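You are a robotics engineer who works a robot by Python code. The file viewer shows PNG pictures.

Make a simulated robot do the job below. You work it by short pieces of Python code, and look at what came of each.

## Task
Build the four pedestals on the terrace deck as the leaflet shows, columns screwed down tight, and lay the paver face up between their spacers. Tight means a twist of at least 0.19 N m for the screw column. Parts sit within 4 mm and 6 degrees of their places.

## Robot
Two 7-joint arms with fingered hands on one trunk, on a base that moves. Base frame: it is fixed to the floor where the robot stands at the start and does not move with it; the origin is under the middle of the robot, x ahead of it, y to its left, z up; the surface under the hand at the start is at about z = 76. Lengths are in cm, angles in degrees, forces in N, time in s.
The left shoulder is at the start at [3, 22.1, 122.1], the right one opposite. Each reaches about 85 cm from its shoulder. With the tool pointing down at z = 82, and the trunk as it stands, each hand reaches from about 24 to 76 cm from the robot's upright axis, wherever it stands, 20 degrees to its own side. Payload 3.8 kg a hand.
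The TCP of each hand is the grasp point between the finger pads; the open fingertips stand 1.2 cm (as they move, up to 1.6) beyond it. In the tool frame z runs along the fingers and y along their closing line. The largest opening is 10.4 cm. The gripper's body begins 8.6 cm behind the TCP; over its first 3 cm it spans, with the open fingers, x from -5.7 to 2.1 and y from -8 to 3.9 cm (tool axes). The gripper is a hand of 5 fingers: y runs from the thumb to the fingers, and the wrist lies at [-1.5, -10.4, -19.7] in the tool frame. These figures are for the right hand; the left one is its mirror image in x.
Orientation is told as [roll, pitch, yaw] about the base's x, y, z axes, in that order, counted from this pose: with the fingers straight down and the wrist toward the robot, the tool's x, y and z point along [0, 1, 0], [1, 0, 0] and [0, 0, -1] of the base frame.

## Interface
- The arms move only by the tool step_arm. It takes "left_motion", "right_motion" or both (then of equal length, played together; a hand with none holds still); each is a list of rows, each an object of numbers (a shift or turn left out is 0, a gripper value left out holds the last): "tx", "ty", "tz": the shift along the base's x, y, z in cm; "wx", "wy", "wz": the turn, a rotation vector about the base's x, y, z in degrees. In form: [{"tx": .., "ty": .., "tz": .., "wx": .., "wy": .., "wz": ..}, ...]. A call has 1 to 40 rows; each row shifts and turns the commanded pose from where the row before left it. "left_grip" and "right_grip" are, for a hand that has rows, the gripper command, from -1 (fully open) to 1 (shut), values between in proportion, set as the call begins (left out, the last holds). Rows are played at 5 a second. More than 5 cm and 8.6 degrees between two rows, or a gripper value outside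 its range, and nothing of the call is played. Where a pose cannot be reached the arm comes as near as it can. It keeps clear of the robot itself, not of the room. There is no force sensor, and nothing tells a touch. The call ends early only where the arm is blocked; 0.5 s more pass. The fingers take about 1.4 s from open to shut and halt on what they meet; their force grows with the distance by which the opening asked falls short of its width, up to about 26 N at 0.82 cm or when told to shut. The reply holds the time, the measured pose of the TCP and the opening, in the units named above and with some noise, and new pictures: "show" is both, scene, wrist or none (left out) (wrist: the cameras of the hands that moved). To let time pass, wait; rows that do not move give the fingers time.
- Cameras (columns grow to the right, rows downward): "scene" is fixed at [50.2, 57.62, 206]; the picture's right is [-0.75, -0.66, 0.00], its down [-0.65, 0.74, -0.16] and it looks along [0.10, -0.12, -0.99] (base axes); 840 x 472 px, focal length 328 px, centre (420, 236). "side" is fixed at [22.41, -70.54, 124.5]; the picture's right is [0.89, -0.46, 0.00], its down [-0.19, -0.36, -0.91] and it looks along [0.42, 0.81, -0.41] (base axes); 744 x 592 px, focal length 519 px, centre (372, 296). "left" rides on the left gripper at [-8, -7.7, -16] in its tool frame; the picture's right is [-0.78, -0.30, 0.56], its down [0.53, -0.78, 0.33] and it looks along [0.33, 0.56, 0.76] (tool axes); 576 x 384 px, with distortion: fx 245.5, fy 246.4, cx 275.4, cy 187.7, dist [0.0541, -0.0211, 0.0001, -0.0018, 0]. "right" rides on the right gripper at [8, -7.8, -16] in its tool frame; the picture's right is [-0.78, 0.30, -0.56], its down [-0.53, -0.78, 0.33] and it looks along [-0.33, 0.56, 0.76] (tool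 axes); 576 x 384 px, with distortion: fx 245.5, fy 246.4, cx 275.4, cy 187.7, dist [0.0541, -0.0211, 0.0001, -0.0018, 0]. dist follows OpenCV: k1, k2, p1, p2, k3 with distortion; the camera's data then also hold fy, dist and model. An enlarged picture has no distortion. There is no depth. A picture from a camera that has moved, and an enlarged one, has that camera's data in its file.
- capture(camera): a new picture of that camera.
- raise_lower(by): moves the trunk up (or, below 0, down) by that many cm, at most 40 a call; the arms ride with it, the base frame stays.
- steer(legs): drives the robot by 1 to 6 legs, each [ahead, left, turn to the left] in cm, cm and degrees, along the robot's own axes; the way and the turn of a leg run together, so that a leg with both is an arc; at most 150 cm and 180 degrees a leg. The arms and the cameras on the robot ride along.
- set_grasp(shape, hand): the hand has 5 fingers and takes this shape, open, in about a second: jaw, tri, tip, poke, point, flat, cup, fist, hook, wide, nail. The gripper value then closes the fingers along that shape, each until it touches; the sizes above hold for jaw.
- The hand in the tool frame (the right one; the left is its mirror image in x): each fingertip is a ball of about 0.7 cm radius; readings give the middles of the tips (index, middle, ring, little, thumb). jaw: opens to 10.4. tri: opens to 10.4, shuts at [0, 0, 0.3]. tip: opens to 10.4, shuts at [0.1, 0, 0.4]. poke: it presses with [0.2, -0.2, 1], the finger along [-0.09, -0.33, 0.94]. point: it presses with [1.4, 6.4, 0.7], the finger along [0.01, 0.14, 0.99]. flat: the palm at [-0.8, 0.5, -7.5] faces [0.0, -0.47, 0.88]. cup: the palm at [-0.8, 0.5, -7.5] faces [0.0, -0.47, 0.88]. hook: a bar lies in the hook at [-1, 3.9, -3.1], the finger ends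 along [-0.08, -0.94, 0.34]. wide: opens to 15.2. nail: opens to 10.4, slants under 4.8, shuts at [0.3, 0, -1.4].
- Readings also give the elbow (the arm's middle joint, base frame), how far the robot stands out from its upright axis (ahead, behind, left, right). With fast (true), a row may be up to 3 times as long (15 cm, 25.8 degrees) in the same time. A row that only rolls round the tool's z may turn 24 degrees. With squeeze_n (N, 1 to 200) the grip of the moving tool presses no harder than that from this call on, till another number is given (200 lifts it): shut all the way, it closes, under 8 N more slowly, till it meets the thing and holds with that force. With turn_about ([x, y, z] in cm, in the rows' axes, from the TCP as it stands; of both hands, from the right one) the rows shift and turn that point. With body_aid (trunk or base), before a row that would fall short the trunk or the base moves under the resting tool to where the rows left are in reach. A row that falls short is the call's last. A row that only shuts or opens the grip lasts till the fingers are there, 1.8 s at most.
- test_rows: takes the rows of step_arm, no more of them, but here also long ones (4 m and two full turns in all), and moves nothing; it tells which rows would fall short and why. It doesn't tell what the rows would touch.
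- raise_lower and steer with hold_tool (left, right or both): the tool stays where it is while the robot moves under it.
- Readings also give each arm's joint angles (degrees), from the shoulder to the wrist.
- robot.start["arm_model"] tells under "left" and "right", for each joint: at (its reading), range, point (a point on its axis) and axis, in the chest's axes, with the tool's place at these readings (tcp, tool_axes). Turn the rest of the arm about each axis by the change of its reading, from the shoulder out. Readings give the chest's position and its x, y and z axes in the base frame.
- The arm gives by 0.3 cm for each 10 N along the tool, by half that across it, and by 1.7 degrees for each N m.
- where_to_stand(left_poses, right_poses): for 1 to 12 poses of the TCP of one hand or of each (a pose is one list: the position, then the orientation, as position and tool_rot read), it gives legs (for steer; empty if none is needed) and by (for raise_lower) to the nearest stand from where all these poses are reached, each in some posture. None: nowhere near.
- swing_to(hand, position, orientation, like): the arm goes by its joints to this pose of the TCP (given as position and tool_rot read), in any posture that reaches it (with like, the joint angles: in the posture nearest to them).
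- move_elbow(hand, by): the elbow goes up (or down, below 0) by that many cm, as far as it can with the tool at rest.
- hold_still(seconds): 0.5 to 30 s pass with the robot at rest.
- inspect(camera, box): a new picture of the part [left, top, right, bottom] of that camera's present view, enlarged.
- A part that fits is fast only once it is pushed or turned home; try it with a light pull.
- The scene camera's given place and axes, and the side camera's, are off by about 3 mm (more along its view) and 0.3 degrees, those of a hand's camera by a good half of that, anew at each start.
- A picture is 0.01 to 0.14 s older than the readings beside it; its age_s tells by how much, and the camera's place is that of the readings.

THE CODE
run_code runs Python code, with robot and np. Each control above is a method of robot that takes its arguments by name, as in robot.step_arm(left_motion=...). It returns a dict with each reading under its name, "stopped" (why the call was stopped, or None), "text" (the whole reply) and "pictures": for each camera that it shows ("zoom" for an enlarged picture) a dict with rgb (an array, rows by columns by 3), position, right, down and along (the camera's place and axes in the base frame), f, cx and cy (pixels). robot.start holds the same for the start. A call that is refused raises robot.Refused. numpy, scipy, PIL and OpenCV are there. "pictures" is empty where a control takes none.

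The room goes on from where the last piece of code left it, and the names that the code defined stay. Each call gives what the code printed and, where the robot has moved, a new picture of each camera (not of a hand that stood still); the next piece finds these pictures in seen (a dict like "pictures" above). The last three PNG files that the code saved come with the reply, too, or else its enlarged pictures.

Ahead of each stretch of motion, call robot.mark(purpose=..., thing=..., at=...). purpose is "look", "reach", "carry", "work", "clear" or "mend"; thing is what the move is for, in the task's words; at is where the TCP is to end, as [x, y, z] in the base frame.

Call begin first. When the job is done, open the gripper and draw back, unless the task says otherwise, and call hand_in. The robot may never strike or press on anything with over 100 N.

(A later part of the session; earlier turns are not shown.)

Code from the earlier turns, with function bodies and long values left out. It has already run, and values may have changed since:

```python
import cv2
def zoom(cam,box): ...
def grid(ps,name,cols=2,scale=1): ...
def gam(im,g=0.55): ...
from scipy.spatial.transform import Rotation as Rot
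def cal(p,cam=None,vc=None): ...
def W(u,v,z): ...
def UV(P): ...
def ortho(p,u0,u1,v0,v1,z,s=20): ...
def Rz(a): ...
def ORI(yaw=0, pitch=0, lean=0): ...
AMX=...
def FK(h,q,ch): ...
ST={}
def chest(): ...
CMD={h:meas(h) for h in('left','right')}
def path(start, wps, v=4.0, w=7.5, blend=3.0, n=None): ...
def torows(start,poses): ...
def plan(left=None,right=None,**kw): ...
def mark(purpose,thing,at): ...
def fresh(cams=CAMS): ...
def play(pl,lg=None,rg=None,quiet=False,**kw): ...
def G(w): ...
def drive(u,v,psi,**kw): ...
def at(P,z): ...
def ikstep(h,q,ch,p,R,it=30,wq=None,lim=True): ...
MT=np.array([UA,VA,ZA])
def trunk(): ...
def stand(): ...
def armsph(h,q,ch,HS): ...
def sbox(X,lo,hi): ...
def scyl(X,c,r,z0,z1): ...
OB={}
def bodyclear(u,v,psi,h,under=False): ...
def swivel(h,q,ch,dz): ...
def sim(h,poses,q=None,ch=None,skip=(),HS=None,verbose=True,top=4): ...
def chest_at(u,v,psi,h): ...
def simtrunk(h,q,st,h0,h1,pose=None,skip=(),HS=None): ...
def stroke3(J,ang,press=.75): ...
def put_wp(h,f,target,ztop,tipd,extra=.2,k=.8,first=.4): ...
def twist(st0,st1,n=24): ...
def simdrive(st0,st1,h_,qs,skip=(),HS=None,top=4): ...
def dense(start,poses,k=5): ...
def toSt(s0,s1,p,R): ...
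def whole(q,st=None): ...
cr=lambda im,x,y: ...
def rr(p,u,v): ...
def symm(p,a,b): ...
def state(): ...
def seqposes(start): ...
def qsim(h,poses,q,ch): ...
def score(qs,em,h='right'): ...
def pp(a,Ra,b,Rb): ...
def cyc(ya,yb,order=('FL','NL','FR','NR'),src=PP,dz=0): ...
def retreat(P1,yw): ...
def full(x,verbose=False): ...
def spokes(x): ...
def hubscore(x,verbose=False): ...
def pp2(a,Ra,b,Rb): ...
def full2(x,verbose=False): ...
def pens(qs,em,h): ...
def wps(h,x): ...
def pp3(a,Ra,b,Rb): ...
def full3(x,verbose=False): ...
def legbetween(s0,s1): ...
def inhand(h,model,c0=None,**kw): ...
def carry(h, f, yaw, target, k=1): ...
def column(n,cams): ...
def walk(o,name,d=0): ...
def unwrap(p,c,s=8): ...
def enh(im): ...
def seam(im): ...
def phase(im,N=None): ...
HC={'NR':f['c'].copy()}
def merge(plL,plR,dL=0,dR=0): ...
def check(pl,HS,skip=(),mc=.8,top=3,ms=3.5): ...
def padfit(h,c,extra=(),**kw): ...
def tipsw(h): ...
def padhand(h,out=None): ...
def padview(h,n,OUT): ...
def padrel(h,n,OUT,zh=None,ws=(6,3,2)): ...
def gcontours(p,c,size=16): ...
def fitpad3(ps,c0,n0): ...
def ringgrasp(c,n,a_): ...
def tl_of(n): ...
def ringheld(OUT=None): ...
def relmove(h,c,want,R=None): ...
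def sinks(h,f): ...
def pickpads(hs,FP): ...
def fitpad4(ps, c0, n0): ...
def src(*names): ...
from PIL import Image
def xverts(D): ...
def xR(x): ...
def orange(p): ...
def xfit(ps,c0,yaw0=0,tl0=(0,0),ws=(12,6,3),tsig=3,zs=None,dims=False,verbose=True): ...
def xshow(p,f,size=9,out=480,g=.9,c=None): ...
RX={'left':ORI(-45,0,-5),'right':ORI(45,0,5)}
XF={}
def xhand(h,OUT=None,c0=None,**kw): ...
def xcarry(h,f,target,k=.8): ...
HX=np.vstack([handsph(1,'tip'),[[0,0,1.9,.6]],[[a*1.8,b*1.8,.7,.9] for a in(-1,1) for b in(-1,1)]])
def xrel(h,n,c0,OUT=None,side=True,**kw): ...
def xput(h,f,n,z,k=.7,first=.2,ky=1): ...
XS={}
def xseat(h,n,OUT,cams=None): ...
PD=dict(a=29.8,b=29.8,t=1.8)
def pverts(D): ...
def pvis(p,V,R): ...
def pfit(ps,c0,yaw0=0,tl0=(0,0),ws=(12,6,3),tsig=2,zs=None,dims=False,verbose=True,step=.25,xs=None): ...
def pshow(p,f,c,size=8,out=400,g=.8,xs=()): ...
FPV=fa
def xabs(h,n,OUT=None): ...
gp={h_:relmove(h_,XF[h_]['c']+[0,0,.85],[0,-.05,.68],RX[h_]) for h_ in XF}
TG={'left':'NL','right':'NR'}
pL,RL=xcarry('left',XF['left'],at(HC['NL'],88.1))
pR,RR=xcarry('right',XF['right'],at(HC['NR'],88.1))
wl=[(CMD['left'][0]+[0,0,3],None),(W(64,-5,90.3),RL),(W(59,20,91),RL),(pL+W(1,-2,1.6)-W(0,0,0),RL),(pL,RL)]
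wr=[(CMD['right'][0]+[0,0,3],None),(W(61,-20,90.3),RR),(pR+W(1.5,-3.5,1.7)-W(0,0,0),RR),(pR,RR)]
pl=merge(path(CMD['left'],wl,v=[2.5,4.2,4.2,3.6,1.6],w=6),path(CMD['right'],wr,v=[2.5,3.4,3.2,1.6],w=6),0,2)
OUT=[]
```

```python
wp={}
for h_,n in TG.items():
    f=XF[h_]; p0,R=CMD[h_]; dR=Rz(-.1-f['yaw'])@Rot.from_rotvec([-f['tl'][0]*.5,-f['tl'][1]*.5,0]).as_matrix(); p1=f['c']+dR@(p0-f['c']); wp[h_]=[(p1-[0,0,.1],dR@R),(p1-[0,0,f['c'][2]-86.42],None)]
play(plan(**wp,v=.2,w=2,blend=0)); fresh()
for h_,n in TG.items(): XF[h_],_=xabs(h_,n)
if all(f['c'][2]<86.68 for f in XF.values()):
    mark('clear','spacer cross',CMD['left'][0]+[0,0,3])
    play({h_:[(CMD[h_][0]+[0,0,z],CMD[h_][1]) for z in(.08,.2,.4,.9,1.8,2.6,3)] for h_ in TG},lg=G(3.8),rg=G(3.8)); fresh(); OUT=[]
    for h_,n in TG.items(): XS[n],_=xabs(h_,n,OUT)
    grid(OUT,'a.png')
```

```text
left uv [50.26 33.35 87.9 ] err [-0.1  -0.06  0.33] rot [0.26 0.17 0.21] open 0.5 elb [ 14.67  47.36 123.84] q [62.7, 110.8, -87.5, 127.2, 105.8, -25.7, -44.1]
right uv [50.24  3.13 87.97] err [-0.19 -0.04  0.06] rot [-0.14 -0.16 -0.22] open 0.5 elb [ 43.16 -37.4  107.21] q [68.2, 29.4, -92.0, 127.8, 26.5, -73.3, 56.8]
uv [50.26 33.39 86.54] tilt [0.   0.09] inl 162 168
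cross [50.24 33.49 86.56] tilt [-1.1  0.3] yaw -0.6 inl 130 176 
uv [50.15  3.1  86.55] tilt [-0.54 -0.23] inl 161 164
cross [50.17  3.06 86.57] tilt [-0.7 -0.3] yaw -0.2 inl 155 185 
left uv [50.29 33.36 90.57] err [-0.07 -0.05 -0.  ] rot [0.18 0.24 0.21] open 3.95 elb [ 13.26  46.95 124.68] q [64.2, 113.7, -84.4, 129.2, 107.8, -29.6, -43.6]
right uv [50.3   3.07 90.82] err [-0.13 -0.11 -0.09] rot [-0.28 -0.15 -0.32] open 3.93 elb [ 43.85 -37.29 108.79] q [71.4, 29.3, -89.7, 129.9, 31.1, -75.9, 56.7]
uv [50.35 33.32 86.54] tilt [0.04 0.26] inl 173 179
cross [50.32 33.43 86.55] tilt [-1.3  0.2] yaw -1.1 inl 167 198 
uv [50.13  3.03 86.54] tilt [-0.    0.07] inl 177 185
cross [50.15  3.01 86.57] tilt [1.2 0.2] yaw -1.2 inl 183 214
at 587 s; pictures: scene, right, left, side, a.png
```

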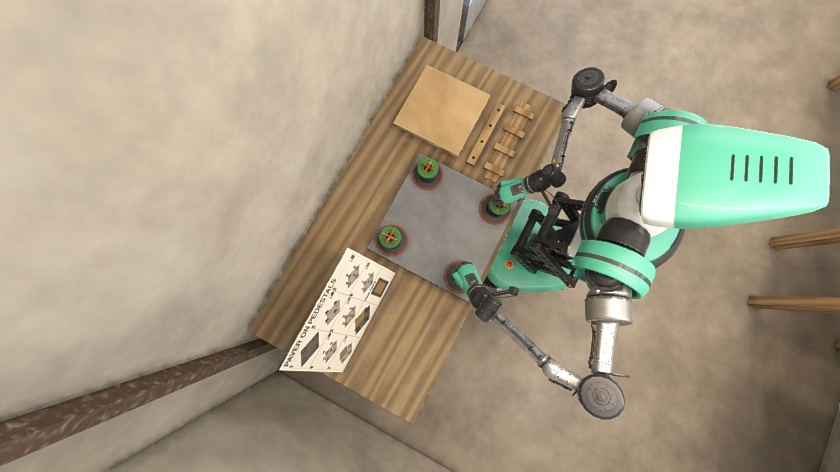

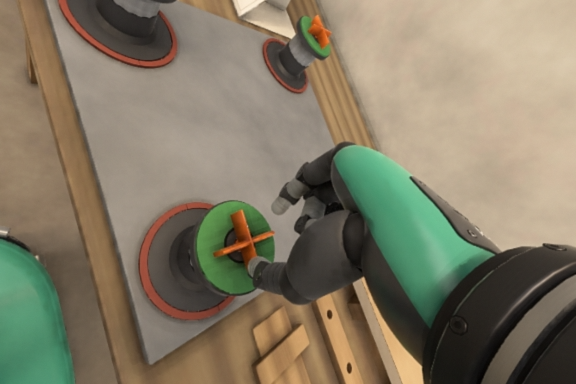

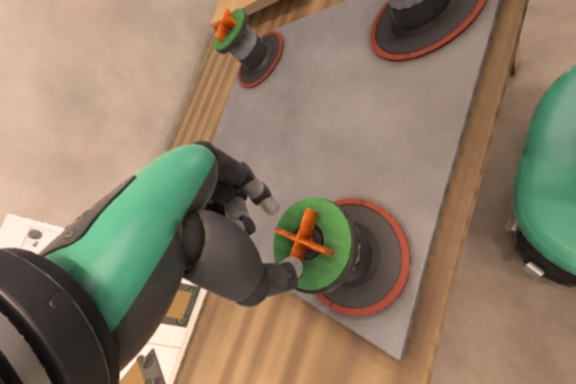

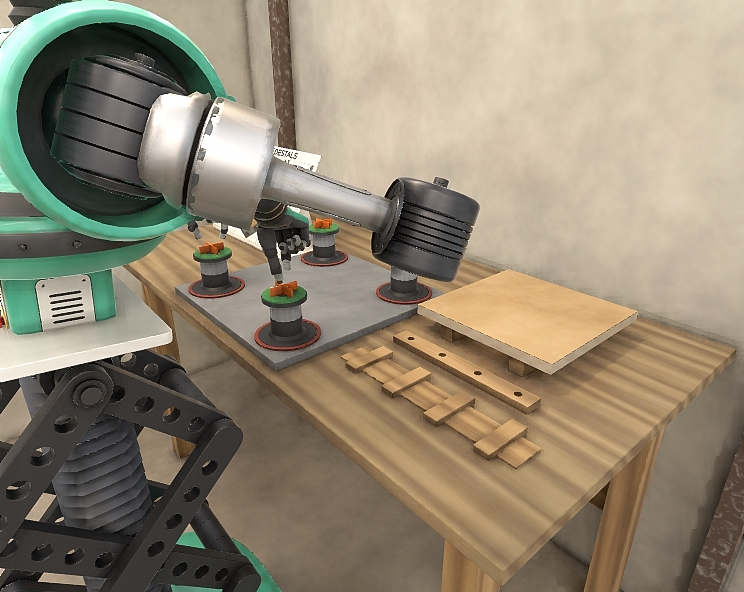

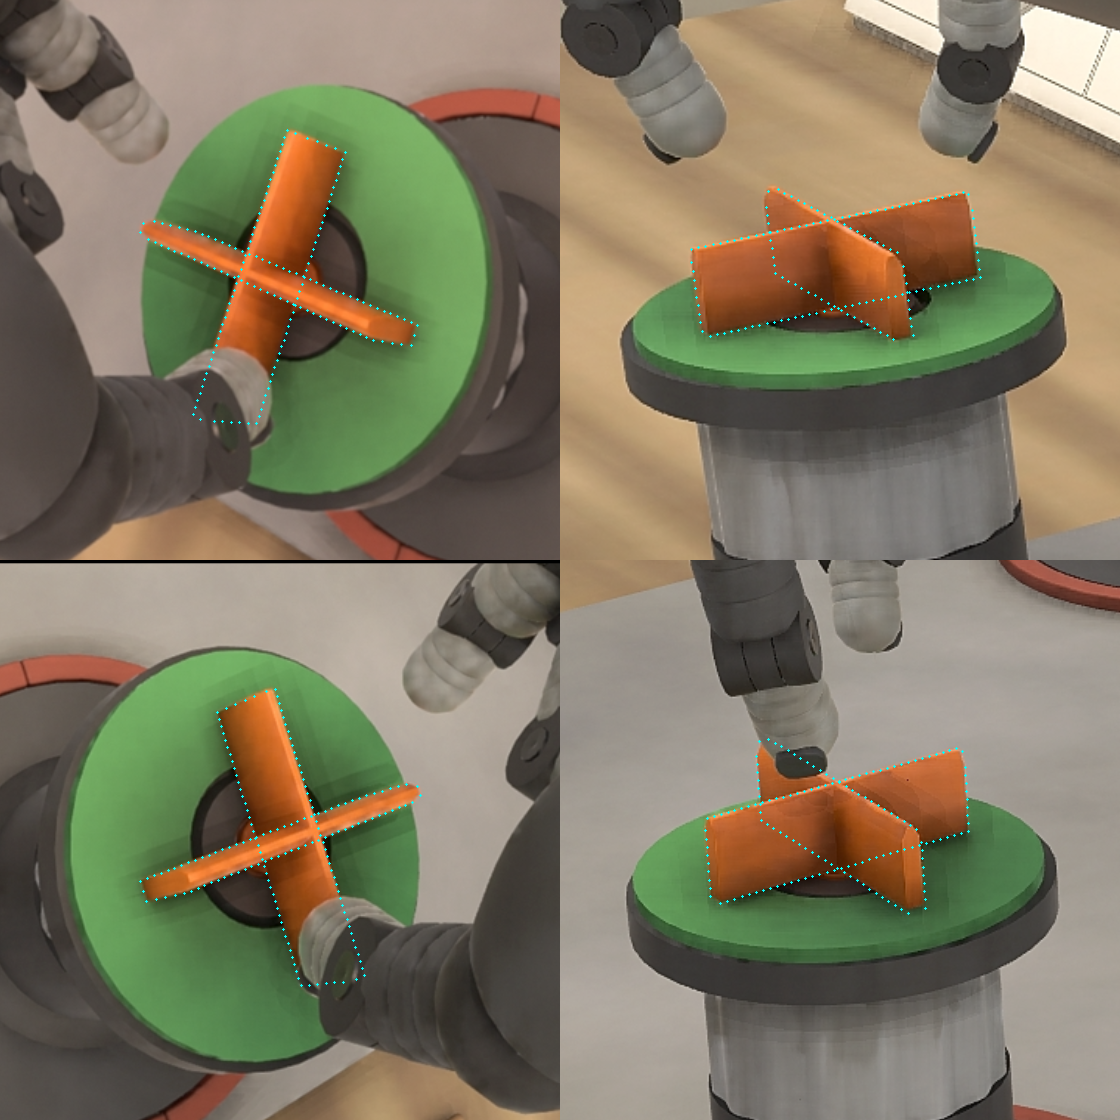

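```python
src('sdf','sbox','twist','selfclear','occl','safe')
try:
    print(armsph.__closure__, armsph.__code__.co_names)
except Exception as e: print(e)
fresh()
z=cal(zoom('side',[380,230,660,400]),'side'); Image.fromarray(gam(z,.7)).save('a.png')
pc=cal(zoom('scene',[370,40,530,200]),'scene')
im=ortho(pc,60,112,-50,12,77.85,s=16); im=cv2.resize(im,None,fx=1,fy=1)
for u in range(60,113,5): cv2.line(im,(0,int((112-u)*16)),(12,int((112-u)*16)),(255,0,0),1); cv2.putText(im,str(u),(14,int((112-u)*16)+4),0,.4,(255,0,0))
for v in range(-50,13,5): cv2.line(im,(int((12-v)*16),0),(int((12-v)*16),12),(255,0,0),1); cv2.putText(im,str(v),(int((12-v)*16)-8,24),0,.4,(255,0,0))
Image.fromarray(im).save('b.png')
```

```text
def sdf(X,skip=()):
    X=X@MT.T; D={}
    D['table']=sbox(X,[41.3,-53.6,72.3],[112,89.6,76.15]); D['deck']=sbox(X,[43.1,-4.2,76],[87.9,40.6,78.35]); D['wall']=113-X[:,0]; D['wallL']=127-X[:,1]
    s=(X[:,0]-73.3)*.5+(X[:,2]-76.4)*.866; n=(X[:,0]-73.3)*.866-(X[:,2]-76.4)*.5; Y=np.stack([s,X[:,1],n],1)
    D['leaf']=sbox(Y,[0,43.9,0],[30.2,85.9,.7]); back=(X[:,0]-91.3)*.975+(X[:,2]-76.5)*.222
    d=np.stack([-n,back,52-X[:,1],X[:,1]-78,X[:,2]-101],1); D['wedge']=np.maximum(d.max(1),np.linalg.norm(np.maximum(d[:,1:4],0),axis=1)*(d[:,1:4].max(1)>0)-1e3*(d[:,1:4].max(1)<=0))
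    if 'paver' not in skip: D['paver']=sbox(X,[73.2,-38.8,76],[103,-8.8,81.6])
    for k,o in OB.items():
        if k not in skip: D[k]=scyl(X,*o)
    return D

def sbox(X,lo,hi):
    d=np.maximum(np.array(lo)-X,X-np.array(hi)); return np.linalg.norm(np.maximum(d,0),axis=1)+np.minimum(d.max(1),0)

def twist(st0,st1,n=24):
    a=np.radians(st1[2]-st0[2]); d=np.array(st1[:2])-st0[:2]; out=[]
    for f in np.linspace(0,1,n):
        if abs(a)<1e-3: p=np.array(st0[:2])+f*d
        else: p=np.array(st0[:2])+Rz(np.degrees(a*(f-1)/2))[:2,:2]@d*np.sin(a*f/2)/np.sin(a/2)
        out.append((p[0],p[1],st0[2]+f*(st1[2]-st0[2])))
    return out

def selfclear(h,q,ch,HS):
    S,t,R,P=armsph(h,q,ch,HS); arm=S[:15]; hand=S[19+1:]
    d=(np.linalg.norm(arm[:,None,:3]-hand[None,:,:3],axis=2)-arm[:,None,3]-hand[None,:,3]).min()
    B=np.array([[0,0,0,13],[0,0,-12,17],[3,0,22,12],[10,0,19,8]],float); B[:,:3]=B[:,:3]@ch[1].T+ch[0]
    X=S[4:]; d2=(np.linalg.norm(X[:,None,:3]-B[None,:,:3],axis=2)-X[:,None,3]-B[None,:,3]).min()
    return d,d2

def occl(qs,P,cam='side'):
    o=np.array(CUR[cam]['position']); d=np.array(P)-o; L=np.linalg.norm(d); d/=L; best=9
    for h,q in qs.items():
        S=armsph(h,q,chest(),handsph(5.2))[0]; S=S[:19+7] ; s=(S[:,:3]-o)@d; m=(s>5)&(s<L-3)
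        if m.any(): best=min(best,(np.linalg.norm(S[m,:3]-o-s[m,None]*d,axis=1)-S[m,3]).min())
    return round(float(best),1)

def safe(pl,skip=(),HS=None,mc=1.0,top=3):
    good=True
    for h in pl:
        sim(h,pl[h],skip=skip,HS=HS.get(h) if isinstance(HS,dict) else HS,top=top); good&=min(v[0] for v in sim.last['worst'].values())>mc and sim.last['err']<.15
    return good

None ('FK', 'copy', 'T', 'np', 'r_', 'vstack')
at 587 s; pictures: a.png, b.png
```

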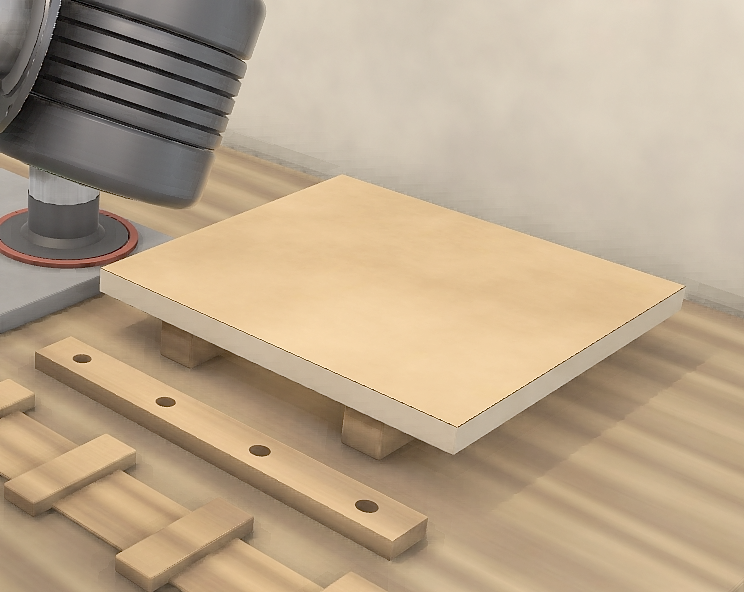

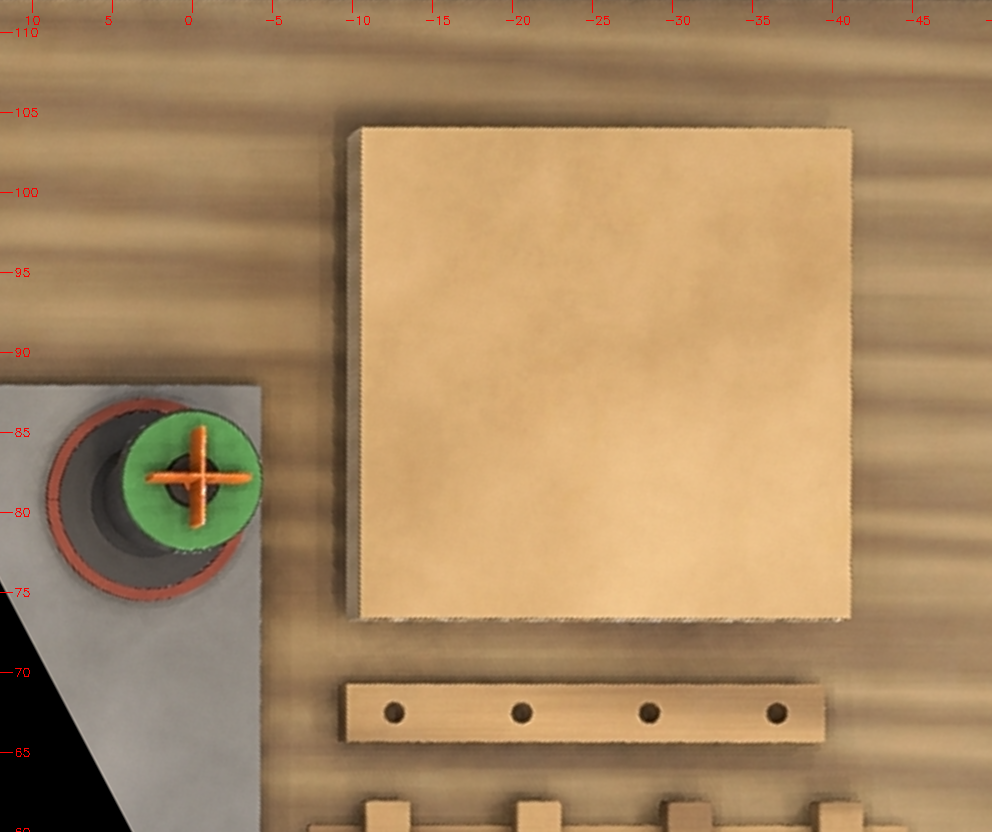

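```python
for n in('NL','NR','FL','FR'): OB[n]=(np.r_[UV(XS[n]['c'])[:2],78.29],4.2,77,88.3)
def jawsph(w):
    a=w/2+.7; S=[(-1.5,-10.4+.602*t,-19.7+.7985*t,r) for t,r in[(3.5,4),(6.5,4.2),(9,4.0),(12,3.3),(15,2.8)]]
    S+=[(8.3,-8.3,-16.8,2.6),(5,-7.5,-15.5,1.2),(0.5,-4.8,-9.5,2.2),(0.3,-3.4-a*.35,-6.3,1.7),(0,-2.2-a*.7,-4,1.05),(0,-1.2-a*.92,-1.7,.85),(0,-a,.3,.72)]
    t1=np.radians(49-4.2*a); t2=np.radians(35-5.2*a)
    for x,dz,dy in((.6,0,0),(-1.1,0,0),(-2.8,-.4,.1),(-4.3,-1.8,.1)):
        T=np.array([a+dy,.4+dz]); D=T+1.58*np.array([np.sin(t1),-np.cos(t1)]); P=D+2.36*np.array([np.sin(t2),-np.cos(t2)])*(1 if x>-4 else .8); M=np.array([2.2,-7.6+dz*.4])
        S+=[(x,*T,.72),(x,*(T+[.45,.45]),.42),(x,*D,.74),(x,*((D+P)/2),.7),(x,*P,.85),(x,*((P+M)/2),.9),(x*1.07,*M,1.35)]
    S+=[(-4.3,.2,-10.3,1.6),(-4,-2,-13,1.9),(1,.2,-10.3,1.5)]
    return np.array(S)
AL=35
def pgrasp(h,c,yaw=0,al=None,psi=0,lam=0,du=1.0,depth=1.9):
    # hand pose for the paver whose top centre is c
    al=AL if al is None else al; s=1 if h=='right' else -1; R=ORI(s*(90-psi),90-al,s*lam)
    ball=W(du,-s*(PD['b']/2-depth),-PD['t']-.68)-W(0,0,0); a=(PD['t']+1.36)/2/abs(R[2,1])
    p=ball-R@np.array([0,a,.4]); M=Rz(yaw); return c+M@p,M@R
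PC=FPV['c']; PYAW=FPV['yaw']
cc=np.mean([XS[n]['c'] for n in XS],0); PT=at(cc,86.55+1.87); print(UV(PC),UV(PT))
for h_ in('left','right'): 
    p,R=pgrasp(h_,PC); print(h_,UV(p),'wrist',UV(p+R@[1.5 if h_=='left' else -1.5,-10.4,-19.7]))
q=np.array(ST['left_joint angles']); P=FK('left',q,chest())[2]; print([round(np.linalg.norm(P[i]-P[j]),1) for i,j in((1,3),(3,5))],UV(P[1]))
for hh in(-2,-8,-14,-20,-26):
    c_,A_=chest_at(20,-10,0,hh); P=FK('left',q,(c_,A_))[2]; print(hh,UV(P[1]).round(1),[ (u,bodyclear(u,-10,0,hh).round(1)[:3],round(bodyclear(u,-10,0,hh,True)[0],1)) for u in(20,23)])
```

```text
[ 87.95 -23.83  81.48] [65.48 18.18 88.42]
left [88.95 -9.34 77.54] wrist [90.45 12.76 80.32]
right [ 88.95 -38.32  77.54] wrist [ 90.45 -60.42  80.32]
[np.float64(29.4), np.float64(32.9)] [ 20.43  19.02 119.79]
-2 [ 23.7  11.9 120. ] [(20, array([ 5.7, 25.7,  4.8]), np.float64(5.7)), (23, array([ 2.7, 24.6,  3.6]), np.float64(2.7))]
-8 [ 26.1  11.9 113.3] [(20, array([ 4.7, 18.7,  4.8]), np.float64(4.7)), (23, array([ 1.7, 17.5,  3.6]), np.float64(1.7))]
-14 [ 28.3  11.9 106.5] [(20, array([ 3.7, 12.1,  4.8]), np.float64(3.7)), (23, array([ 0.7, 10.5,  3.6]), np.float64(0.7))]
-20 [30.5 11.9 99.5] [(20, array([2.7, 5.7, 4.8]), np.float64(10.3)), (23, array([-0.3,  4.1,  3.6]), np.float64(7.3))]
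-26 [32.6 11.9 92.3] [(20, array([1.7, 1.3, 4.8]), np.float64(10.3)), (23, array([-1.3, -1.7,  3.6]), np.float64(7.3))]
at 587 s; pictures: none, as the robot has not moved
```

```python
def pgrasp(h,c,yaw=0,al=None,psi=0,lam=0,du=1.0,depth=1.9):
    al=AL if al is None else al; s=1 if h=='right' else -1; R=ORI(-s*(90+psi),-(90-al),-s*lam)
    ball=W(du,-s*(PD['b']/2-depth),-PD['t']-.68)-W(0,0,0); a=(PD['t']+1.36)/2/abs(R[2,1])
    p=ball-R@np.array([0,a,.4]); M=Rz(yaw); return c+M@p,M@R
for h_ in('left','right'): 
    p,R=pgrasp(h_,PC,lam=10,psi=5); print(h_,UV(p),'wrist',UV(p+R@[1.5 if h_=='left' else -1.5,-10.4,-19.7]),'x',UV(R[:,0]),'z',UV(R[:,2]))
def iks(h,ch,p,R,n=30,seed=0):
    rs=np.random.RandomState(seed); rng=AMX[h]['rng']; out=[]
    for i in range(n):
        q0=np.array([rs.uniform(40,110),rs.uniform(0,70),rs.uniform(-120,0),rs.uniform(20,90),rs.uniform(-160,160),rs.uniform(-100,100),rs.uniform(-170,170)])
        q,e,P=ikstep(h,q0,ch,p,R,it=80)
        if e<.05: out.append((q,UV(P[3]),np.minimum(q-rng[:,0],rng[:,1]-q).min()))
    return out
ch=chest_at(21,-24,0,-12)
for h_ in('left','right'):
    p,R=pgrasp(h_,PC,lam=10,psi=5)
    for q,el,mg in sorted(iks(h_,ch,p,R,24),key=lambda a:-a[2])[:8]: print(h_,q.round(0),el.round(0),round(mg))
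```

```text
left [ 88.96 -11.61  80.77] wrist [ 83.23  -2.36 100.27] x [-0.97 -0.23 -0.1 ] z [ 0.24 -0.79 -0.56]
right [ 88.96 -36.05  80.77] wrist [ 83.23 -45.3  100.27] x [ 0.97 -0.23  0.1 ] z [ 0.24  0.79 -0.56]
left [ 91.  34. -83.  66. -89.  69. -49.] [ 54.  12. 104.] 46
left [ 85.  34. -74.  66.  84. -73. 131.] [ 53.  12. 102.] 41
left [ 87.  34. -77.  66.  86. -71. 131.] [ 54.  12. 102.] 41
left [ 90.  34. -82.  66.  89. -69. 131.] [ 54.  12. 103.] 41
left [ 91.  34. -83.  66.  91. -69. 131.] [ 54.  12. 104.] 41
left [  73.   28.  -51.   66. -113.   83.  -52.] [53. 10. 97.] 32
left [ 72.  27. -48.  66.  64. -84. 128.] [53.  9. 96.] 31
left [  69.   24.  -41.   66. -121.   87.  -54.] [52.  8. 95.] 28
right [ 97.  34. -94.  66. -82.  64. -48.] [ 54. -60. 106.] 51
right [ 89.  34. -81.  66. -91.  70. -48.] [ 54. -60. 103.] 45
right [ 103.   33. -105.   66.  106.  -60.  130.] [ 55. -60. 108.] 42
right [ 83.  32. -70.  66.  81. -74. 131.] [ 53. -59. 101.] 41
right [ 96.  34. -93.  66.  97. -65. 132.] [ 54. -60. 105.] 40
right [ 86.  33. -76.  66.  85. -72. 132.] [ 54. -60. 102.] 40
right [ 91.  34. -83.  66.  90. -69. 132.] [ 54. -60. 103.] 40
right [  73.   27.  -51.   66. -113.   83.  -51.] [ 53. -58.  97.] 32
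at 587 s; pictures: none, as the robot has not moved
```

```python
def fine(h,p,R,w,pc=None,names=('FR',)):
    S=jawsph(w).copy(); 
    if h=='left': S[:,0]*=-1
    X=(S[:,:3]@R.T+p)@MT.T; r=S[:,3]; c=UV(PC if pc is None else pc); o={}
    o['slab']=sbox(X,c+[-14.93,-14.93,-1.87],c+[14.93,14.93,0])-r
    if pc is None: o['batten']=np.minimum(sbox(X,[75,-16.7,76],[101,-13.3,79.6]),sbox(X,[75,-34.4,76],[101,-31,79.6]))-r
    o['table']=X[:,2]-76.1-r; o['deck']=sbox(X,[43.1,-4.25,76],[87.9,40.6,77.85])-r
    for n in names:
        q=OB[n][0]; o[n]=np.min([scyl(X,q,4.2,85.4,86.6),scyl(X,q,2.85,86,88.3),scyl(X,q,3.2,78,86),scyl(X,q,6.35,77,78.4)],0)-r
    return o
def finepath(h,poses,w,**kw):
    worst={}
    for i,(p,R) in enumerate(poses):
        for k,d in fine(h,p,R,w,**kw).items():
            if k not in worst or d.min()<worst[k][0]: worst[k]=(round(float(d.min()),2),int(d.argmin()),i)
    return worst
def approach(h,g):
    s=1 if h=='left' else -1; p,R=g; O=W(0,0,0)
    return [(p+W(0,s*dv,dz)-O,R) for dv,dz in((3.6,7),(3.3,1.6),(1.9,.45),(0,.05))]
for al in(30,35,40,45):
  for lam,psi,du in((10,0,1),(10,5,1),(15,0,1.5),(5,0,1)):
    g=pgrasp('left',PC,al=al,lam=lam,psi=psi,du=du); ap=approach('left',g); a=(PD['t']+1.36)/abs(g[1][2,1])-1.4
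    print(al,lam,psi,du,'w %.1f'%a,finepath('left',dense(ap[0],ap[1:],6),a+1.7))
```

```text
30 10 0 1 w 2.3 {'slab': (0.09, 33, 15), 'batten': (2.04, 19, 17), 'table': (0.98, 27, 17), 'deck': (0.04, 30, 11), 'FR': (-1.72, 40, 7)}
30 10 5 1 w 2.3 {'slab': (0.02, 33, 14), 'batten': (1.92, 26, 17), 'table': (0.98, 27, 17), 'deck': (0.22, 30, 11), 'FR': (-1.67, 40, 7)}
30 15 0 1.5 w 2.3 {'slab': (0.22, 33, 14), 'batten': (1.96, 19, 17), 'table': (0.86, 27, 17), 'deck': (0.08, 30, 11), 'FR': (-1.81, 40, 6)}
30 5 0 1 w 2.3 {'slab': (-0.03, 33, 16), 'batten': (2.12, 19, 17), 'table': (1.06, 20, 17), 'deck': (0.1, 30, 11), 'FR': (-1.49, 40, 8)}
35 10 0 1 w 2.5 {'slab': (-0.02, 33, 15), 'batten': (2.11, 19, 17), 'table': (1.0, 27, 17), 'deck': (0.41, 30, 11), 'FR': (-1.12, 39, 3)}
35 10 5 1 w 2.5 {'slab': (-0.1, 33, 14), 'batten': (2.0, 26, 17), 'table': (1.0, 27, 17), 'deck': (0.53, 30, 11), 'FR': (-0.85, 39, 3)}
35 15 0 1.5 w 2.5 {'slab': (0.14, 33, 14), 'batten': (2.03, 19, 17), 'table': (0.87, 27, 17), 'deck': (0.35, 30, 11), 'FR': (-1.02, 40, 6)}
35 5 0 1 w 2.5 {'slab': (-0.18, 33, 16), 'batten': (2.19, 19, 17), 'table': (1.08, 20, 17), 'deck': (0.51, 23, 11), 'FR': (-1.02, 39, 4)}
40 10 0 1 w 2.8 {'slab': (-0.14, 33, 15), 'batten': (2.18, 19, 17), 'table': (1.04, 27, 17), 'deck': (0.81, 30, 11), 'FR': (-0.65, 39, 4)}
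40 10 5 1 w 2.8 {'slab': (-0.22, 33, 14), 'batten': (2.07, 26, 17), 'table': (1.04, 27, 17), 'deck': (0.91, 30, 11), 'FR': (-0.33, 39, 4)}
40 15 0 1.5 w 2.8 {'slab': (0.05, 33, 14), 'batten': (2.11, 19, 17), 'table': (0.89, 27, 17), 'deck': (0.69, 30, 11), 'FR': (-0.32, 39, 4)}
40 5 0 1 w 2.8 {'slab': (-0.32, 33, 16), 'batten': (2.25, 19, 17), 'table': (1.11, 20, 17), 'deck': (0.92, 23, 11), 'FR': (-0.61, 39, 4)}
45 10 0 1 w 3.2 {'slab': (-0.26, 33, 15), 'batten': (2.24, 19, 17), 'table': (1.09, 27, 17), 'deck': (1.24, 30, 11), 'FR': (-0.08, 39, 5)}
45 10 5 1 w 3.2 {'slab': (-0.34, 33, 14), 'batten': (2.14, 26, 17), 'table': (1.09, 27, 17), 'deck': (1.32, 23, 11), 'FR': (0.28, 39, 4)}
45 15 0 1.5 w 3.2 {'slab': (-0.04, 33, 14), 'batten': (2.18, 19, 17), 'table': (0.92, 27, 17), 'deck': (1.08, 30, 11), 'FR': (0.18, 39, 4)}
45 5 0 1 w 3.2 {'slab': (-0.47, 33, 16), 'batten': (2.31, 19, 17), 'table': (1.15, 20, 17), 'deck': (1.34, 23, 11), 'FR': (-0.07, 39, 5)}
at 587 s; pictures: none, as the robot has not moved
```

```python
GP=dict(al=34,lam=13,psi=3,du=1.0,depth=1.9); O0=W(0,0,0)
def Dv(u,v,z): return W(u,v,z)-O0
def approach(h,g):
    s=1 if h=='left' else -1; p,R=g
    if h=='left': return [(p+Dv(du,dv,dz),R) for du,dv,dz in((4.2,3.6,9),(4.2,3.3,1.5),(3.8,1.9,.35),(2.2,.3,0),(0,0,0))]
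    return [(p+Dv(du,-dv,dz),R) for du,dv,dz in((0,4.5,9),(0,4,1.5),(0,2.6,.3),(0,1.2,0),(0,0,0))]
for h_ in('left','right'):
    g=pgrasp(h_,PC,**GP); ap=approach(h_,g); print(h_,finepath(h_,dense(ap[0],ap[1:],6),4.8))
    print('  lift',finepath(h_,dense(g,[(g[0]+Dv(0,-1,12),g[1])],12),2.4,pc=PC+[0,0,99]))
    g=pgrasp(h_,PT,**GP); print('  place',finepath(h_,dense(g,[(g[0]+Dv(0,4 if h_=='left' else -4,0),g[1]),(g[0]+Dv(0,5 if h_=='left' else -5,8),g[1])],6),4.8,pc=PT,names=list(OB)))
HJ=jawsph(4.8)
def runsim(h,q,ch,start,wps,tag,**kw):
    pl=path(start,wps); q=sim(h,dense(start,pl,2),q=q,ch=ch,HS=HJ,skip=('paver',),verbose=False); L=sim.last
    print('  %-6s'%tag,h[0],'err %.1f'%L['err'],q.round(0),'mg',int(L['mg'].min()),'j%d'%(L['mg'].argmin()+1),'j4min',int(L['qs'][:,3].min()),'el',UV(FK(h,q,ch)[2][3]).round(0),sorted([(k,v[:2]) for k,v in L['worst'].items()],key=lambda a:a[1][0])[:2]); return q
def trial(st,hh):
    print('stand',st,hh,bodyclear(*st,hh).round(1)); s0=stand(); h0=trunk(); Q={}
    for h in('left','right'):
        g=pgrasp(h,PC,**GP); ap=approach(h,g); R=g[1]; s=1 if h=='left' else -1
        hov=ap[0][0]+Dv(-9,0,9); hv=toSt(st,s0,hov,R)
        mid=((CMD[h][0]+hv[0])/2+Dv(3,0,4),ORI(s*25,-25))
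        q=runsim(h,np.array(ST[h+'_joint angles']),chest(),CMD[h],[(CMD[h][0]+Dv(2,0,3),None),mid,hv],'turn')
        q=simtrunk(h,q,st,h0,hh,skip=('paver',),HS=HJ); ch=chest_at(*st,hh)
        q=runsim(h,q,ch,(hov,R),ap,'grasp')
        g2=pgrasp(h,PT,**GP)
        q=runsim(h,q,ch,g,[(g[0]+Dv(-1,-1,6),None),(g[0]+Dv(-6,0,11.5),None),(g2[0]+Dv(3,-12,4.5),None),(g2[0]+Dv(0,0,3.5),None),g2],'carry'); Q[h]=q
    return Q
for st,hh in(((21,-7,0),-14),((21,-3,-1),-15),((20.5,-10,0),-13)): trial(st,hh)
```

```text
left {'slab': (0.43, 33, 14), 'batten': (2.13, 26, 23), 'table': (0.62, 27, 23), 'deck': (0.4, 37, 11), 'FR': (1.02, 40, 5)}
  lift {'slab': (66.11, 0, 11), 'table': (2.61, 27, 0), 'deck': (2.8, 16, 0), 'FR': (1.65, 40, 0)}
  place {'slab': (0.56, 33, 0), 'table': (7.56, 27, 5), 'deck': (5.81, 27, 5), 'FR': (25.06, 11, 0), 'FL': (8.79, 12, 1), 'NR': (25.87, 26, 0), 'NL': (5.64, 39, 0)}
right {'slab': (0.56, 33, 23), 'batten': (2.1, 26, 23), 'table': (0.62, 27, 23), 'deck': (29.64, 11, 23), 'FR': (31.3, 11, 23)}
  lift {'slab': (66.28, 0, 11), 'table': (2.61, 27, 0), 'deck': (30.39, 11, 0), 'FR': (32.02, 11, 0)}
  place {'slab': (0.56, 33, 0), 'table': (7.56, 27, 5), 'deck': (5.81, 27, 5), 'FR': (8.8, 12, 1), 'FL': (24.99, 11, 0), 'NR': (5.79, 39, 0), 'NL': (25.87, 26, 0)}
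stand (21, -7, 0) -14 [  2.7  11.2   7.1 105. ]
  turn   l err 0.0 [ 73.  16. -55.  67.  64. -86. 144.] mg 14 j4 j4min 67 el [ 48.  24. 111.] [('NL', (1.9, 32)), ('FR', (6.6, 39))]
trunk left err 0.0 [  90.   17.  -48.   79.   68. -101.  153.] [ 57.  21. 101.] [('FR', (6.5, 49)), ('NL', (10.6, 6)), ('NR', (13.3, 6))]
  grasp  l err 0.0 [ 79.  10. -56.  62.  59. -81. 144.] mg 14 j6 j4min 48 el [56. 17. 95.] [('FR', (0.3, 60)), ('deck', (5.1, 23))]
  carry  l err 0.0 [ 41. 108. -36. 112. 119. -62. 107.] mg 14 j7 j4min 62 el [ 28.  43. 114.] [('FR', (0.1, 39)), ('NL', (0.8, 6))]
  turn   r err 0.0 [ 67.  57. -51.  74.  87. -86. 113.] mg 14 j4 j4min 73 el [ 36. -49. 113.] [('NR', (2.3, 30)), ('FR', (16.8, 33))]
trunk right err 0.0 [  84.   62.  -43.   84.   91. -101.  121.] [ 44. -54. 103.] [('table', (20.3, 5)), ('wall', (26.4, 24)), ('NR', (27.4, 0))]
  grasp  r err 0.0 [ 77.  45. -51.  63.  80. -82. 112.] mg 13 j6 j4min 58 el [ 50. -48.  98.] [('table', (6.6, 46)), ('wall', (17.7, 24))]
  carry  r err 2.1 [  55.   -1.  -47.  111.   35. -114.  170.] mg 1 j6 j4min 63 el [ 50. -27.  86.] [('table', (3.7, 5)), ('NR', (4.9, 58))]
stand (21, -3, -1) -15 [  2.3   9.8  10.6 100.7]
  turn   l err 0.0 [ 74.  11. -56.  65.  62. -85. 146.] mg 14 j4 j4min 64 el [ 48.  22. 111.] [('NL', (1.9, 32)), ('FR', (6.8, 39))]
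trunk left err 0.0 [  92.   12.  -48.   77.   66. -102.  156.] [ 59.  22. 100.] [('FR', (6.5, 49)), ('NL', (10.2, 6)), ('NR', (14.2, 6))]
  grasp  l err 0.0 [ 82.   6. -56.  60.  58. -82. 147.] mg 13 j6 j4min 46 el [58. 19. 95.] [('FR', (0.3, 60)), ('deck', (5.1, 23))]
  carry  l err 0.0 [  3.  64.  30. 119.  87. -99. 123.] mg 11 j7 j4min 60 el [30. 46. 94.] [('NL', (-0.7, 6)), ('FR', (0.1, 39))]
  turn   r err 0.0 [ 70.  57. -52.  66.  88. -87. 106.] mg 14 j4 j4min 66 el [ 36. -49. 114.] [('NR', (2.3, 30)), ('FR', (17.0, 33))]
trunk right err 0.0 [  88.   62.  -44.   77.   90. -104.  115.] [ 44. -51. 103.] [('table', (20.0, 5)), ('NR', (24.2, 0)), ('deck', (26.0, 0))]
  grasp  r err 0.0 [ 80.  46. -51.  58.  81. -84. 106.] mg 11 j6 j4min 51 el [ 50. -45.  97.] [('table', (6.6, 46)), ('wall', (17.7, 24))]
  carry  r err 2.0 [  57.    6.  -45.  116.   42. -113.  170.] mg 1 j7 j4min 58 el [ 50. -27.  85.] [('table', (2.8, 5)), ('NR', (5.3, 58))]
stand (20.5, -10, 0) -13 [  3.4  12.8   4.6 108. ]
  turn   l err 0.0 [ 73.  19. -55.  68.  66. -86. 141.] mg 15 j4 j4min 68 el [ 47.  26. 111.] [('NL', (1.9, 32)), ('FR', (6.4, 46))]
trunk left err 0.0 [  88.   21.  -49.   79.   70. -100.  150.] [ 56.  20. 102.] [('FR', (6.4, 49)), ('NL', (11.3, 6)), ('NR', (12.7, 6))]
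  grasp  l err 0.0 [ 78.  13. -56.  61.  61. -79. 140.] mg 15 j6 j4min 46 el [55. 16. 96.] [('FR', (0.3, 60)), ('deck', (5.1, 23))]
  carry  l err 0.0 [ 42. 105. -38. 106. 118. -64. 103.] mg 18 j6 j4min 62 el [ 28.  41. 114.] [('FR', (0.1, 39)), ('NL', (2.3, 6))]
  turn   r err 0.0 [ 67.  55. -50.  76.  84. -86. 117.] mg 14 j6 j4min 75 el [ 37. -48. 113.] [('NR', (2.3, 30)), ('FR', (16.4, 33))]
trunk right err 0.0 [  82.   59.  -43.   85.   89. -100.  125.] [ 45. -56. 103.] [('table', (20.6, 5)), ('wall', (26.4, 24)), ('NR', (30.6, 0))]
  grasp  r err 0.0 [ 75.  41. -51.  62.  77. -81. 114.] mg 15 j6 j4min 59 el [ 50. -50.  98.] [('table', (6.6, 46)), ('wall', (17.7, 24))]
  carry  r err 0.0 [  56.   -4.  -50.  105.   34. -110.  170.] mg 1 j7 j4min 63 el [ 49. -28.  88.] [('NR', (4.9, 58)), ('table', (5.5, 5))]
at 587 s; pictures: none, as the robot has not moved
```

```python
def hover(h,st):
    g=pgrasp(h,PC,**GP); ap=approach(h,g); return ap[0][0]+(Dv(-11,-1,9) if h=='left' else Dv(-8,0,9)),g[1]
def trial2(st,hh,st2,sw,dh=0):
    print('stand',st,hh,bodyclear(*st,hh).round(1),st2,sw); s0=stand(); h0=trunk(); Q={}; Q0={}
    for h in('left','right'):
        g=pgrasp(h,PC,**GP); ap=approach(h,g); R=g[1]; s=1 if h=='left' else -1
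        hov,_=hover(h,st); hv=toSt(st,s0,hov,R)
        mid=((CMD[h][0]+hv[0])/2+Dv(3,0,4),ORI(s*25,-25))
        q=runsim(h,np.array(ST[h+'_joint angles']),chest(),CMD[h],[(CMD[h][0]+Dv(2,0,3),None),mid,hv],'turn'); Q0[h]=q
        q=simtrunk(h,q,st,h0,hh,skip=('paver',),HS=HJ); ch=chest_at(*st,hh); q=swivel(h,q,ch,sw)
        q=runsim(h,q,ch,(hov,R),ap,'grasp')
        g2=pgrasp(h,PT,**GP); up=toSt(st2,st,g2[0]+Dv(0,0,4),g2[1])
        q=runsim(h,q,ch,g,[(g[0]+Dv(-.5,-1,6),None),(g[0]+Dv(-5,0,11),None),up],'carry'); Q[h]=q
        q=runsim(h,q,chest_at(*st2,hh),(g2[0]+Dv(0,0,4),g2[1]),[g2,(g2[0]+Dv(0,s*4,0),None),(g2[0]+Dv(-2,s*6,8),None)],'place')
    simdrive(s0,st,h0,Q0,skip=('paver',),HS=HJ); simdrive(st,st2,hh,Q,skip=('paver',),HS=HJ)
trial2((20.5,-10.5,0),-13,(8,19,0),8)
trial2((20.5,-10.5,0),-13,(8,19,0),0)
trial2((20.5,-10.5,0),-11,(4,19,0),8)
```

```text
stand (20.5, -10.5, 0) -13 [  3.4  12.9   4.1 108.5] (8, 19, 0) 8
  turn   l err 0.0 [ 71.  22. -55.  75.  66. -86. 145.] mg 14 j4 j4min 74 el [ 47.  27. 110.] [('NL', (1.9, 32)), ('FR', (6.6, 39))]
trunk left err 0.0 [  86.   23.  -48.   85.   70. -101.  153.] [ 56.  21. 101.] [('FR', (6.8, 42)), ('NL', (10.6, 6)), ('NR', (12.3, 6))]
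  grasp  l err 0.0 [ 92.  19. -83.  62.  84. -67. 144.] mg 16 j7 j4min 47 el [ 57.  18. 102.] [('FR', (0.3, 60)), ('deck', (5.1, 23))]
  carry  l err 0.0 [ 98.  52. -77. 101.  91. -78. 151.] mg 16 j7 j4min 62 el [ 49.  33. 106.] [('FR', (-0.6, 39)), ('deck', (6.1, 23))]
  place  l err 0.0 [101.  61. -74. 104.  97. -83. 145.] mg 21 j7 j4min 100 el [ 32.  65. 107.] [('NL', (5.5, 58)), ('FL', (8.8, 31))]
  turn   r err 0.0 [ 68.  52. -50.  73.  83. -86. 117.] mg 14 j6 j4min 73 el [ 38. -47. 112.] [('NR', (2.3, 30)), ('FR', (16.1, 33))]
trunk right err 0.0 [  83.   57.  -43.   83.   87. -100.  125.] [ 46. -56. 103.] [('table', (20.6, 5)), ('wall', (25.4, 24)), ('NR', (31.0, 0))]
  grasp  r err 0.0 [100.  46. -97.  63. 107. -64. 114.] mg 31 j6 j4min 59 el [ 51. -52. 106.] [('table', (6.6, 46)), ('wall', (17.7, 24))]
  carry  r err 0.0 [114.  54. -97. 101. 100. -69. 148.] mg 23 j7 j4min 63 el [ 48. -55. 111.] [('table', (7.5, 46)), ('wall', (17.8, 24))]
  place  r err 0.0 [118.  64. -95. 103. 104. -76. 142.] mg 23 j7 j4min 100 el [ 31. -28. 111.] [('NR', (5.6, 58)), ('FR', (8.8, 31))]
drive [  5.1  25.    4.1 100.3] under 5.1 [('l:FR', (5.7, 39, 0)), ('l:NL', (14.9, 6, 0)), ('l:NR', (17.8, 6, 23)), ('l:deck', (21.5, 46, 12))]
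drive [ 3.4 12.9  4.1 79. ] under 3.4 [('l:FR', (-0.6, 39, 0)), ('l:NL', (6.0, 56, 23)), ('r:NR', (6.1, 56, 23)), ('r:FR', (7.2, 31, 18))]
stand (20.5, -10.5, 0) -13 [  3.4  12.9   4.1 108.5] (8, 19, 0) 0
  turn   l err 0.0 [ 71.  22. -55.  75.  66. -86. 145.] mg 14 j4 j4min 74 el [ 47.  27. 110.] [('NL', (1.9, 32)), ('FR', (6.6, 39))]
trunk left err 0.0 [  86.   23.  -48.   85.   70. -101.  153.] [ 56.  21. 101.] [('FR', (6.8, 42)), ('NL', (10.6, 6)), ('NR', (12.3, 6))]
  grasp  l err 0.0 [ 78.  14. -56.  62.  61. -80. 140.] mg 14 j6 j4min 47 el [55. 16. 96.] [('FR', (0.3, 60)), ('deck', (5.1, 23))]
  carry  l err 0.0 [ 72.  42. -43. 101.  74. -96. 148.] mg 19 j6 j4min 62 el [49. 29. 97.] [('FR', (-0.6, 39)), ('NL', (2.5, 6))]
  place  l err 0.0 [  72.   50.  -37.  104.   81. -100.  145.] mg 15 j6 j4min 100 el [34. 62. 99.] [('NL', (5.5, 58)), ('FL', (8.8, 31))]
  turn   r err 0.0 [ 68.  52. -50.  73.  83. -86. 117.] mg 14 j6 j4min 73 el [ 38. -47. 112.] [('NR', (2.3, 30)), ('FR', (16.1, 33))]
trunk right err 0.0 [  83.   57.  -43.   83.   87. -100.  125.] [ 46. -56. 103.] [('table', (20.6, 5)), ('wall', (25.4, 24)), ('NR', (31.0, 0))]
  grasp  r err 0.0 [ 75.  41. -51.  63.  77. -81. 115.] mg 14 j6 j4min 59 el [ 50. -50.  98.] [('table', (6.6, 46)), ('wall', (17.7, 24))]
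  carry  r err 0.0 [ 76.  47. -49. 101.  79. -92. 148.] mg 23 j6 j4min 63 el [ 49. -52.  99.] [('table', (7.5, 46)), ('wall', (17.8, 24))]
  place  r err 0.0 [ 77.  56. -44. 103.  86. -95. 144.] mg 19 j6 j4min 100 el [ 33. -26. 101.] [('NR', (5.6, 58)), ('FR', (8.8, 31))]
drive [  5.1  25.    4.1 100.3] under 5.1 [('l:FR', (5.7, 39, 0)), ('l:NL', (14.9, 6, 0)), ('l:NR', (17.8, 6, 23)), ('l:deck', (21.5, 46, 12))]
drive [ 3.4 12.9  4.1 79. ] under 3.4 [('l:FR', (-0.6, 39, 0)), ('l:NL', (2.4, 6, 5)), ('r:NR', (6.1, 56, 23)), ('r:FR', (7.2, 31, 18))]
stand (20.5, -10.5, 0) -11 [  3.7  15.1   4.1 108.5] (4, 19, 0) 8
  turn   l err 0.0 [ 71.  22. -55.  75.  66. -86. 145.] mg 14 j4 j4min 74 el [ 47.  27. 110.] [('NL', (1.9, 32)), ('FR', (6.6, 39))]
trunk left err 0.0 [ 83.  23. -50.  84.  69. -98. 152.] [ 55.  21. 103.] [('FR', (6.8, 42)), ('NL', (11.4, 6)), ('NR', (13.2, 6))]
  grasp  l err 0.0 [ 89.  16. -84.  57.  85. -65. 141.] mg 17 j7 j4min 41 el [ 56.  17. 104.] [('FR', (0.3, 60)), ('deck', (5.1, 23))]
  carry  l err 0.0 [ 96.  45. -79.  88.  90. -76. 144.] mg 18 j7 j4min 57 el [ 50.  30. 108.] [('FR', (-0.6, 46)), ('deck', (6.0, 23))]
  place  l err 0.0 [ 98.  55. -76.  92.  95. -81. 140.] mg 27 j7 j4min 87 el [ 31.  63. 109.] [('NL', (5.5, 58)), ('FL', (8.8, 31))]
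  turn   r err 0.0 [ 68.  52. -50.  73.  83. -86. 117.] mg 14 j6 j4min 73 el [ 38. -47. 112.] [('NR', (2.3, 30)), ('FR', (16.1, 33))]
trunk right err 0.0 [ 80.  57. -44.  82.  86. -97. 123.] [ 45. -56. 105.] [('table', (22.2, 5)), ('wall', (25.4, 24)), ('NR', (32.4, 0))]
  grasp  r err 0.0 [ 96.  43. -97.  58. 108. -63. 112.] mg 33 j6 j4min 55 el [ 51. -51. 107.] [('table', (6.6, 46)), ('wall', (17.7, 24))]
  carry  r err 0.0 [109.  47. -98.  88. 101. -68. 142.] mg 30 j7 j4min 58 el [ 50. -52. 112.] [('table', (7.5, 46)), ('wall', (17.8, 24))]
  place  r err 0.0 [113.  56. -96.  92. 104. -73. 137.] mg 30 j7 j4min 87 el [ 30. -26. 113.] [('NR', (5.6, 58)), ('FR', (8.8, 31))]
drive [  5.1  25.    4.1 100.3] under 5.1 [('l:FR', (5.7, 39, 0)), ('l:NL', (14.9, 6, 0)), ('l:NR', (17.8, 6, 23)), ('l:deck', (21.5, 46, 12))]
drive [ 3.7 15.1  4.1 79. ] under 3.7 [('l:FR', (-0.6, 46, 3)), ('l:NL', (6.0, 56, 23)), ('r:NR', (6.1, 56, 23)), ('r:FR', (6.4, 31, 17))]
at 587 s; pictures: none, as the robot has not moved
```

```python
STA=(20.5,-10.5,0); HA=-12; s0=stand(); wp={}
for h in('left','right'):
    s=1 if h=='left' else -1; hov,R=hover(h,STA); hv=toSt(STA,s0,hov,R)
    wp[h]=[(CMD[h][0]+Dv(2,0,3),None),((CMD[h][0]+hv[0])/2+Dv(3,0,4),ORI(s*25,-25)),hv]; print(h,UV(hv[0]))
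pl=plan(**wp,v=[2.5,3.5,3.5],w=7.8)
ok=check(pl,HJ,mc=1); print(ok)
a={h+'_motion':torows(CMD[h],pl[h]) for h in pl}; print(robot.test_rows(**a)['text'])
```

```text
left [78.22 -2.24 98.76]
right [ 76.47 -33.84  98.76]
left err 0.0 q [ 71.  22. -55.  75.  66. -86. 145.] margin 14 j4 el [ 47.  27. 110.] [('NL', (1.5, 32, 0)), ('FR', (6.6, 39, 45)), ('FL', (14.5, 54, 17))]
right err 0.0 q [ 68.  52. -50.  73.  83. -86. 117.] margin 14 j6 el [ 38. -47. 112.] [('NR', (2.0, 30, 0)), ('paver', (13.1, 46, 43)), ('FR', (16.1, 33, 13))]
rows 23 arms apart 9.7 j6max [-30, -75]
True
every row is in reach
left fingertips at the last pose, as now bent (base frame): [[76.4, 17.0, 96.4], [73.8, 18.8, 101.6], [72.1, 18.5, 102.1], [70.8, 18.4, 102.4], [77.2, 14.3, 100.9]]
right fingertips at the last pose, as now bent (base frame): [[82.3, -16.4, 96.4], [80.7, -19.0, 101.5], [79.0, -19.6, 102.1], [77.7, -19.9, 102.4], [81.8, -13.6, 100.8]]
at 587 s; pictures: scene, side
```

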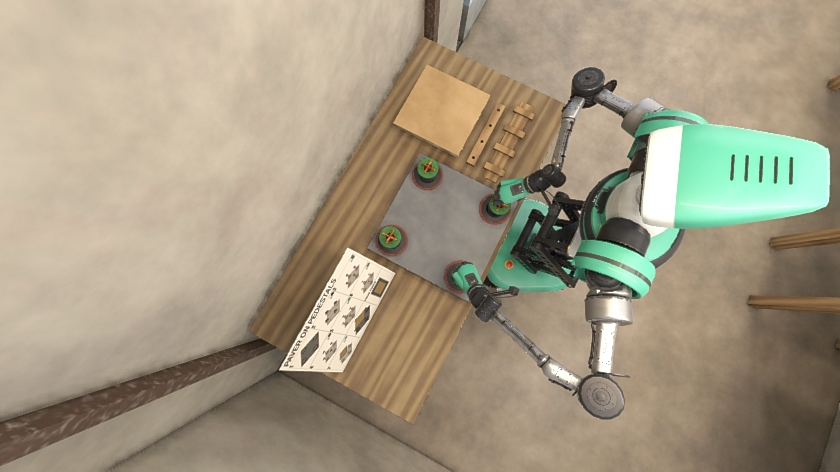

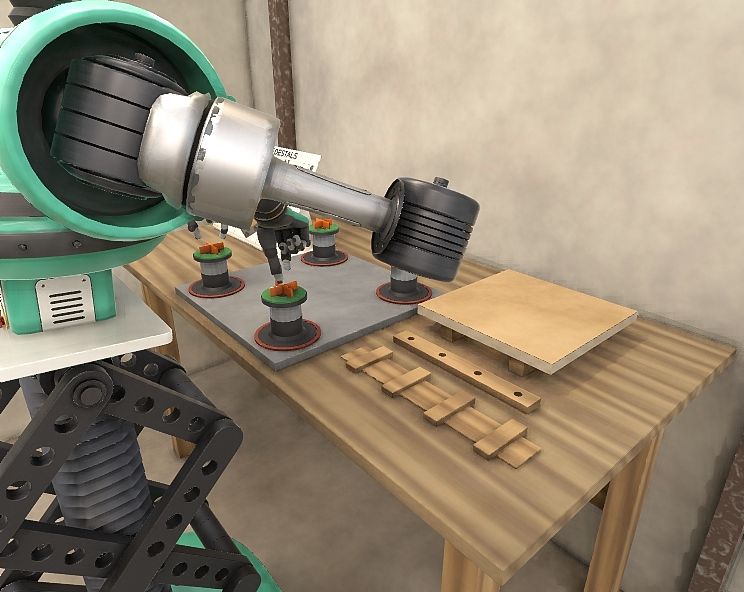

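```python
mark('reach','paver',pgrasp('right',PC,**GP)[0])
play(pl)
Q0={h:np.array(ST[h+'_joint angles']) for h in('left','right')}
if simdrive(stand(),STA,trunk(),Q0,skip=('paver',),HS=HJ)>3:
    drive(*STA); print(bodyclear(*stand(),HA))
    for h in Q0: simtrunk(h,np.array(ST[h+'_joint angles']),stand(),trunk(),HA,skip=('paver',),HS=HJ)
```

```text
left uv [78.36 -2.39 98.92] err [ 0.14 -0.15  0.16] rot [-0.1   0.11  0.13] open 3.95 elb [ 47.08  26.98 110.23] q [72.4, 21.8, -56.1, 74.5, 67.2, -86.1, 145.3]
right uv [ 76.27 -33.93  98.76] err [-0.2 -0.1  0. ] rot [ 0.31  0.09 -0.13] open 3.93 elb [ 37.62 -47.3  112.45] q [67.8, 52.5, -49.6, 73.3, 83.5, -86.5, 116.6]
drive [  5.1  25.    4.1 100.3] under 5.1 [('l:FR', (6.1, 39, 0)), ('l:NL', (15.3, 6, 0)), ('l:NR', (18.2, 6, 23)), ('l:deck', (22.0, 46, 14))]
base uv [ 20.17 -10.97] head 0.09 chest [ 19.94 -10.78 119.82] bow 5.2 [-27.1, 18.5] [63.0, 37.5, 38.8, 50.8] t 593.5
left uv [82.21 -8.92 98.9 ] err [-0.02 -0.06 -0.  ] rot [-0.02 -0.   -0.02] open 3.95 elb [ 50.56  19.68 110.41] q [72.3, 21.9, -56.1, 74.6, 67.2, -86.1, 145.2]
right uv [ 80.84 -40.5   98.82] err [ 0.02  0.02 -0.04] rot [ 0.07 -0.03  0.02] open 3.93 elb [ 42.59 -54.8  112.41] q [67.9, 52.5, -49.6, 73.3, 83.4, -86.6, 116.5]
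[  3.83  14.27   3.89 108.93]
trunk left err 0.0 [ 86.  23. -50.  84.  71. -99. 153.] [ 55.  20. 102.] [('FR', (7.3, 42)), ('NL', (11.4, 6)), ('NR', (12.8, 6))]
trunk right err 0.0 [ 81.  57. -43.  83.  87. -99. 124.] [ 45. -57. 104.] [('table', (21.5, 5)), ('wall', (25.8, 24)), ('NR', (32.2, 0))]
at 593 s; pictures: scene, right, left, side
```

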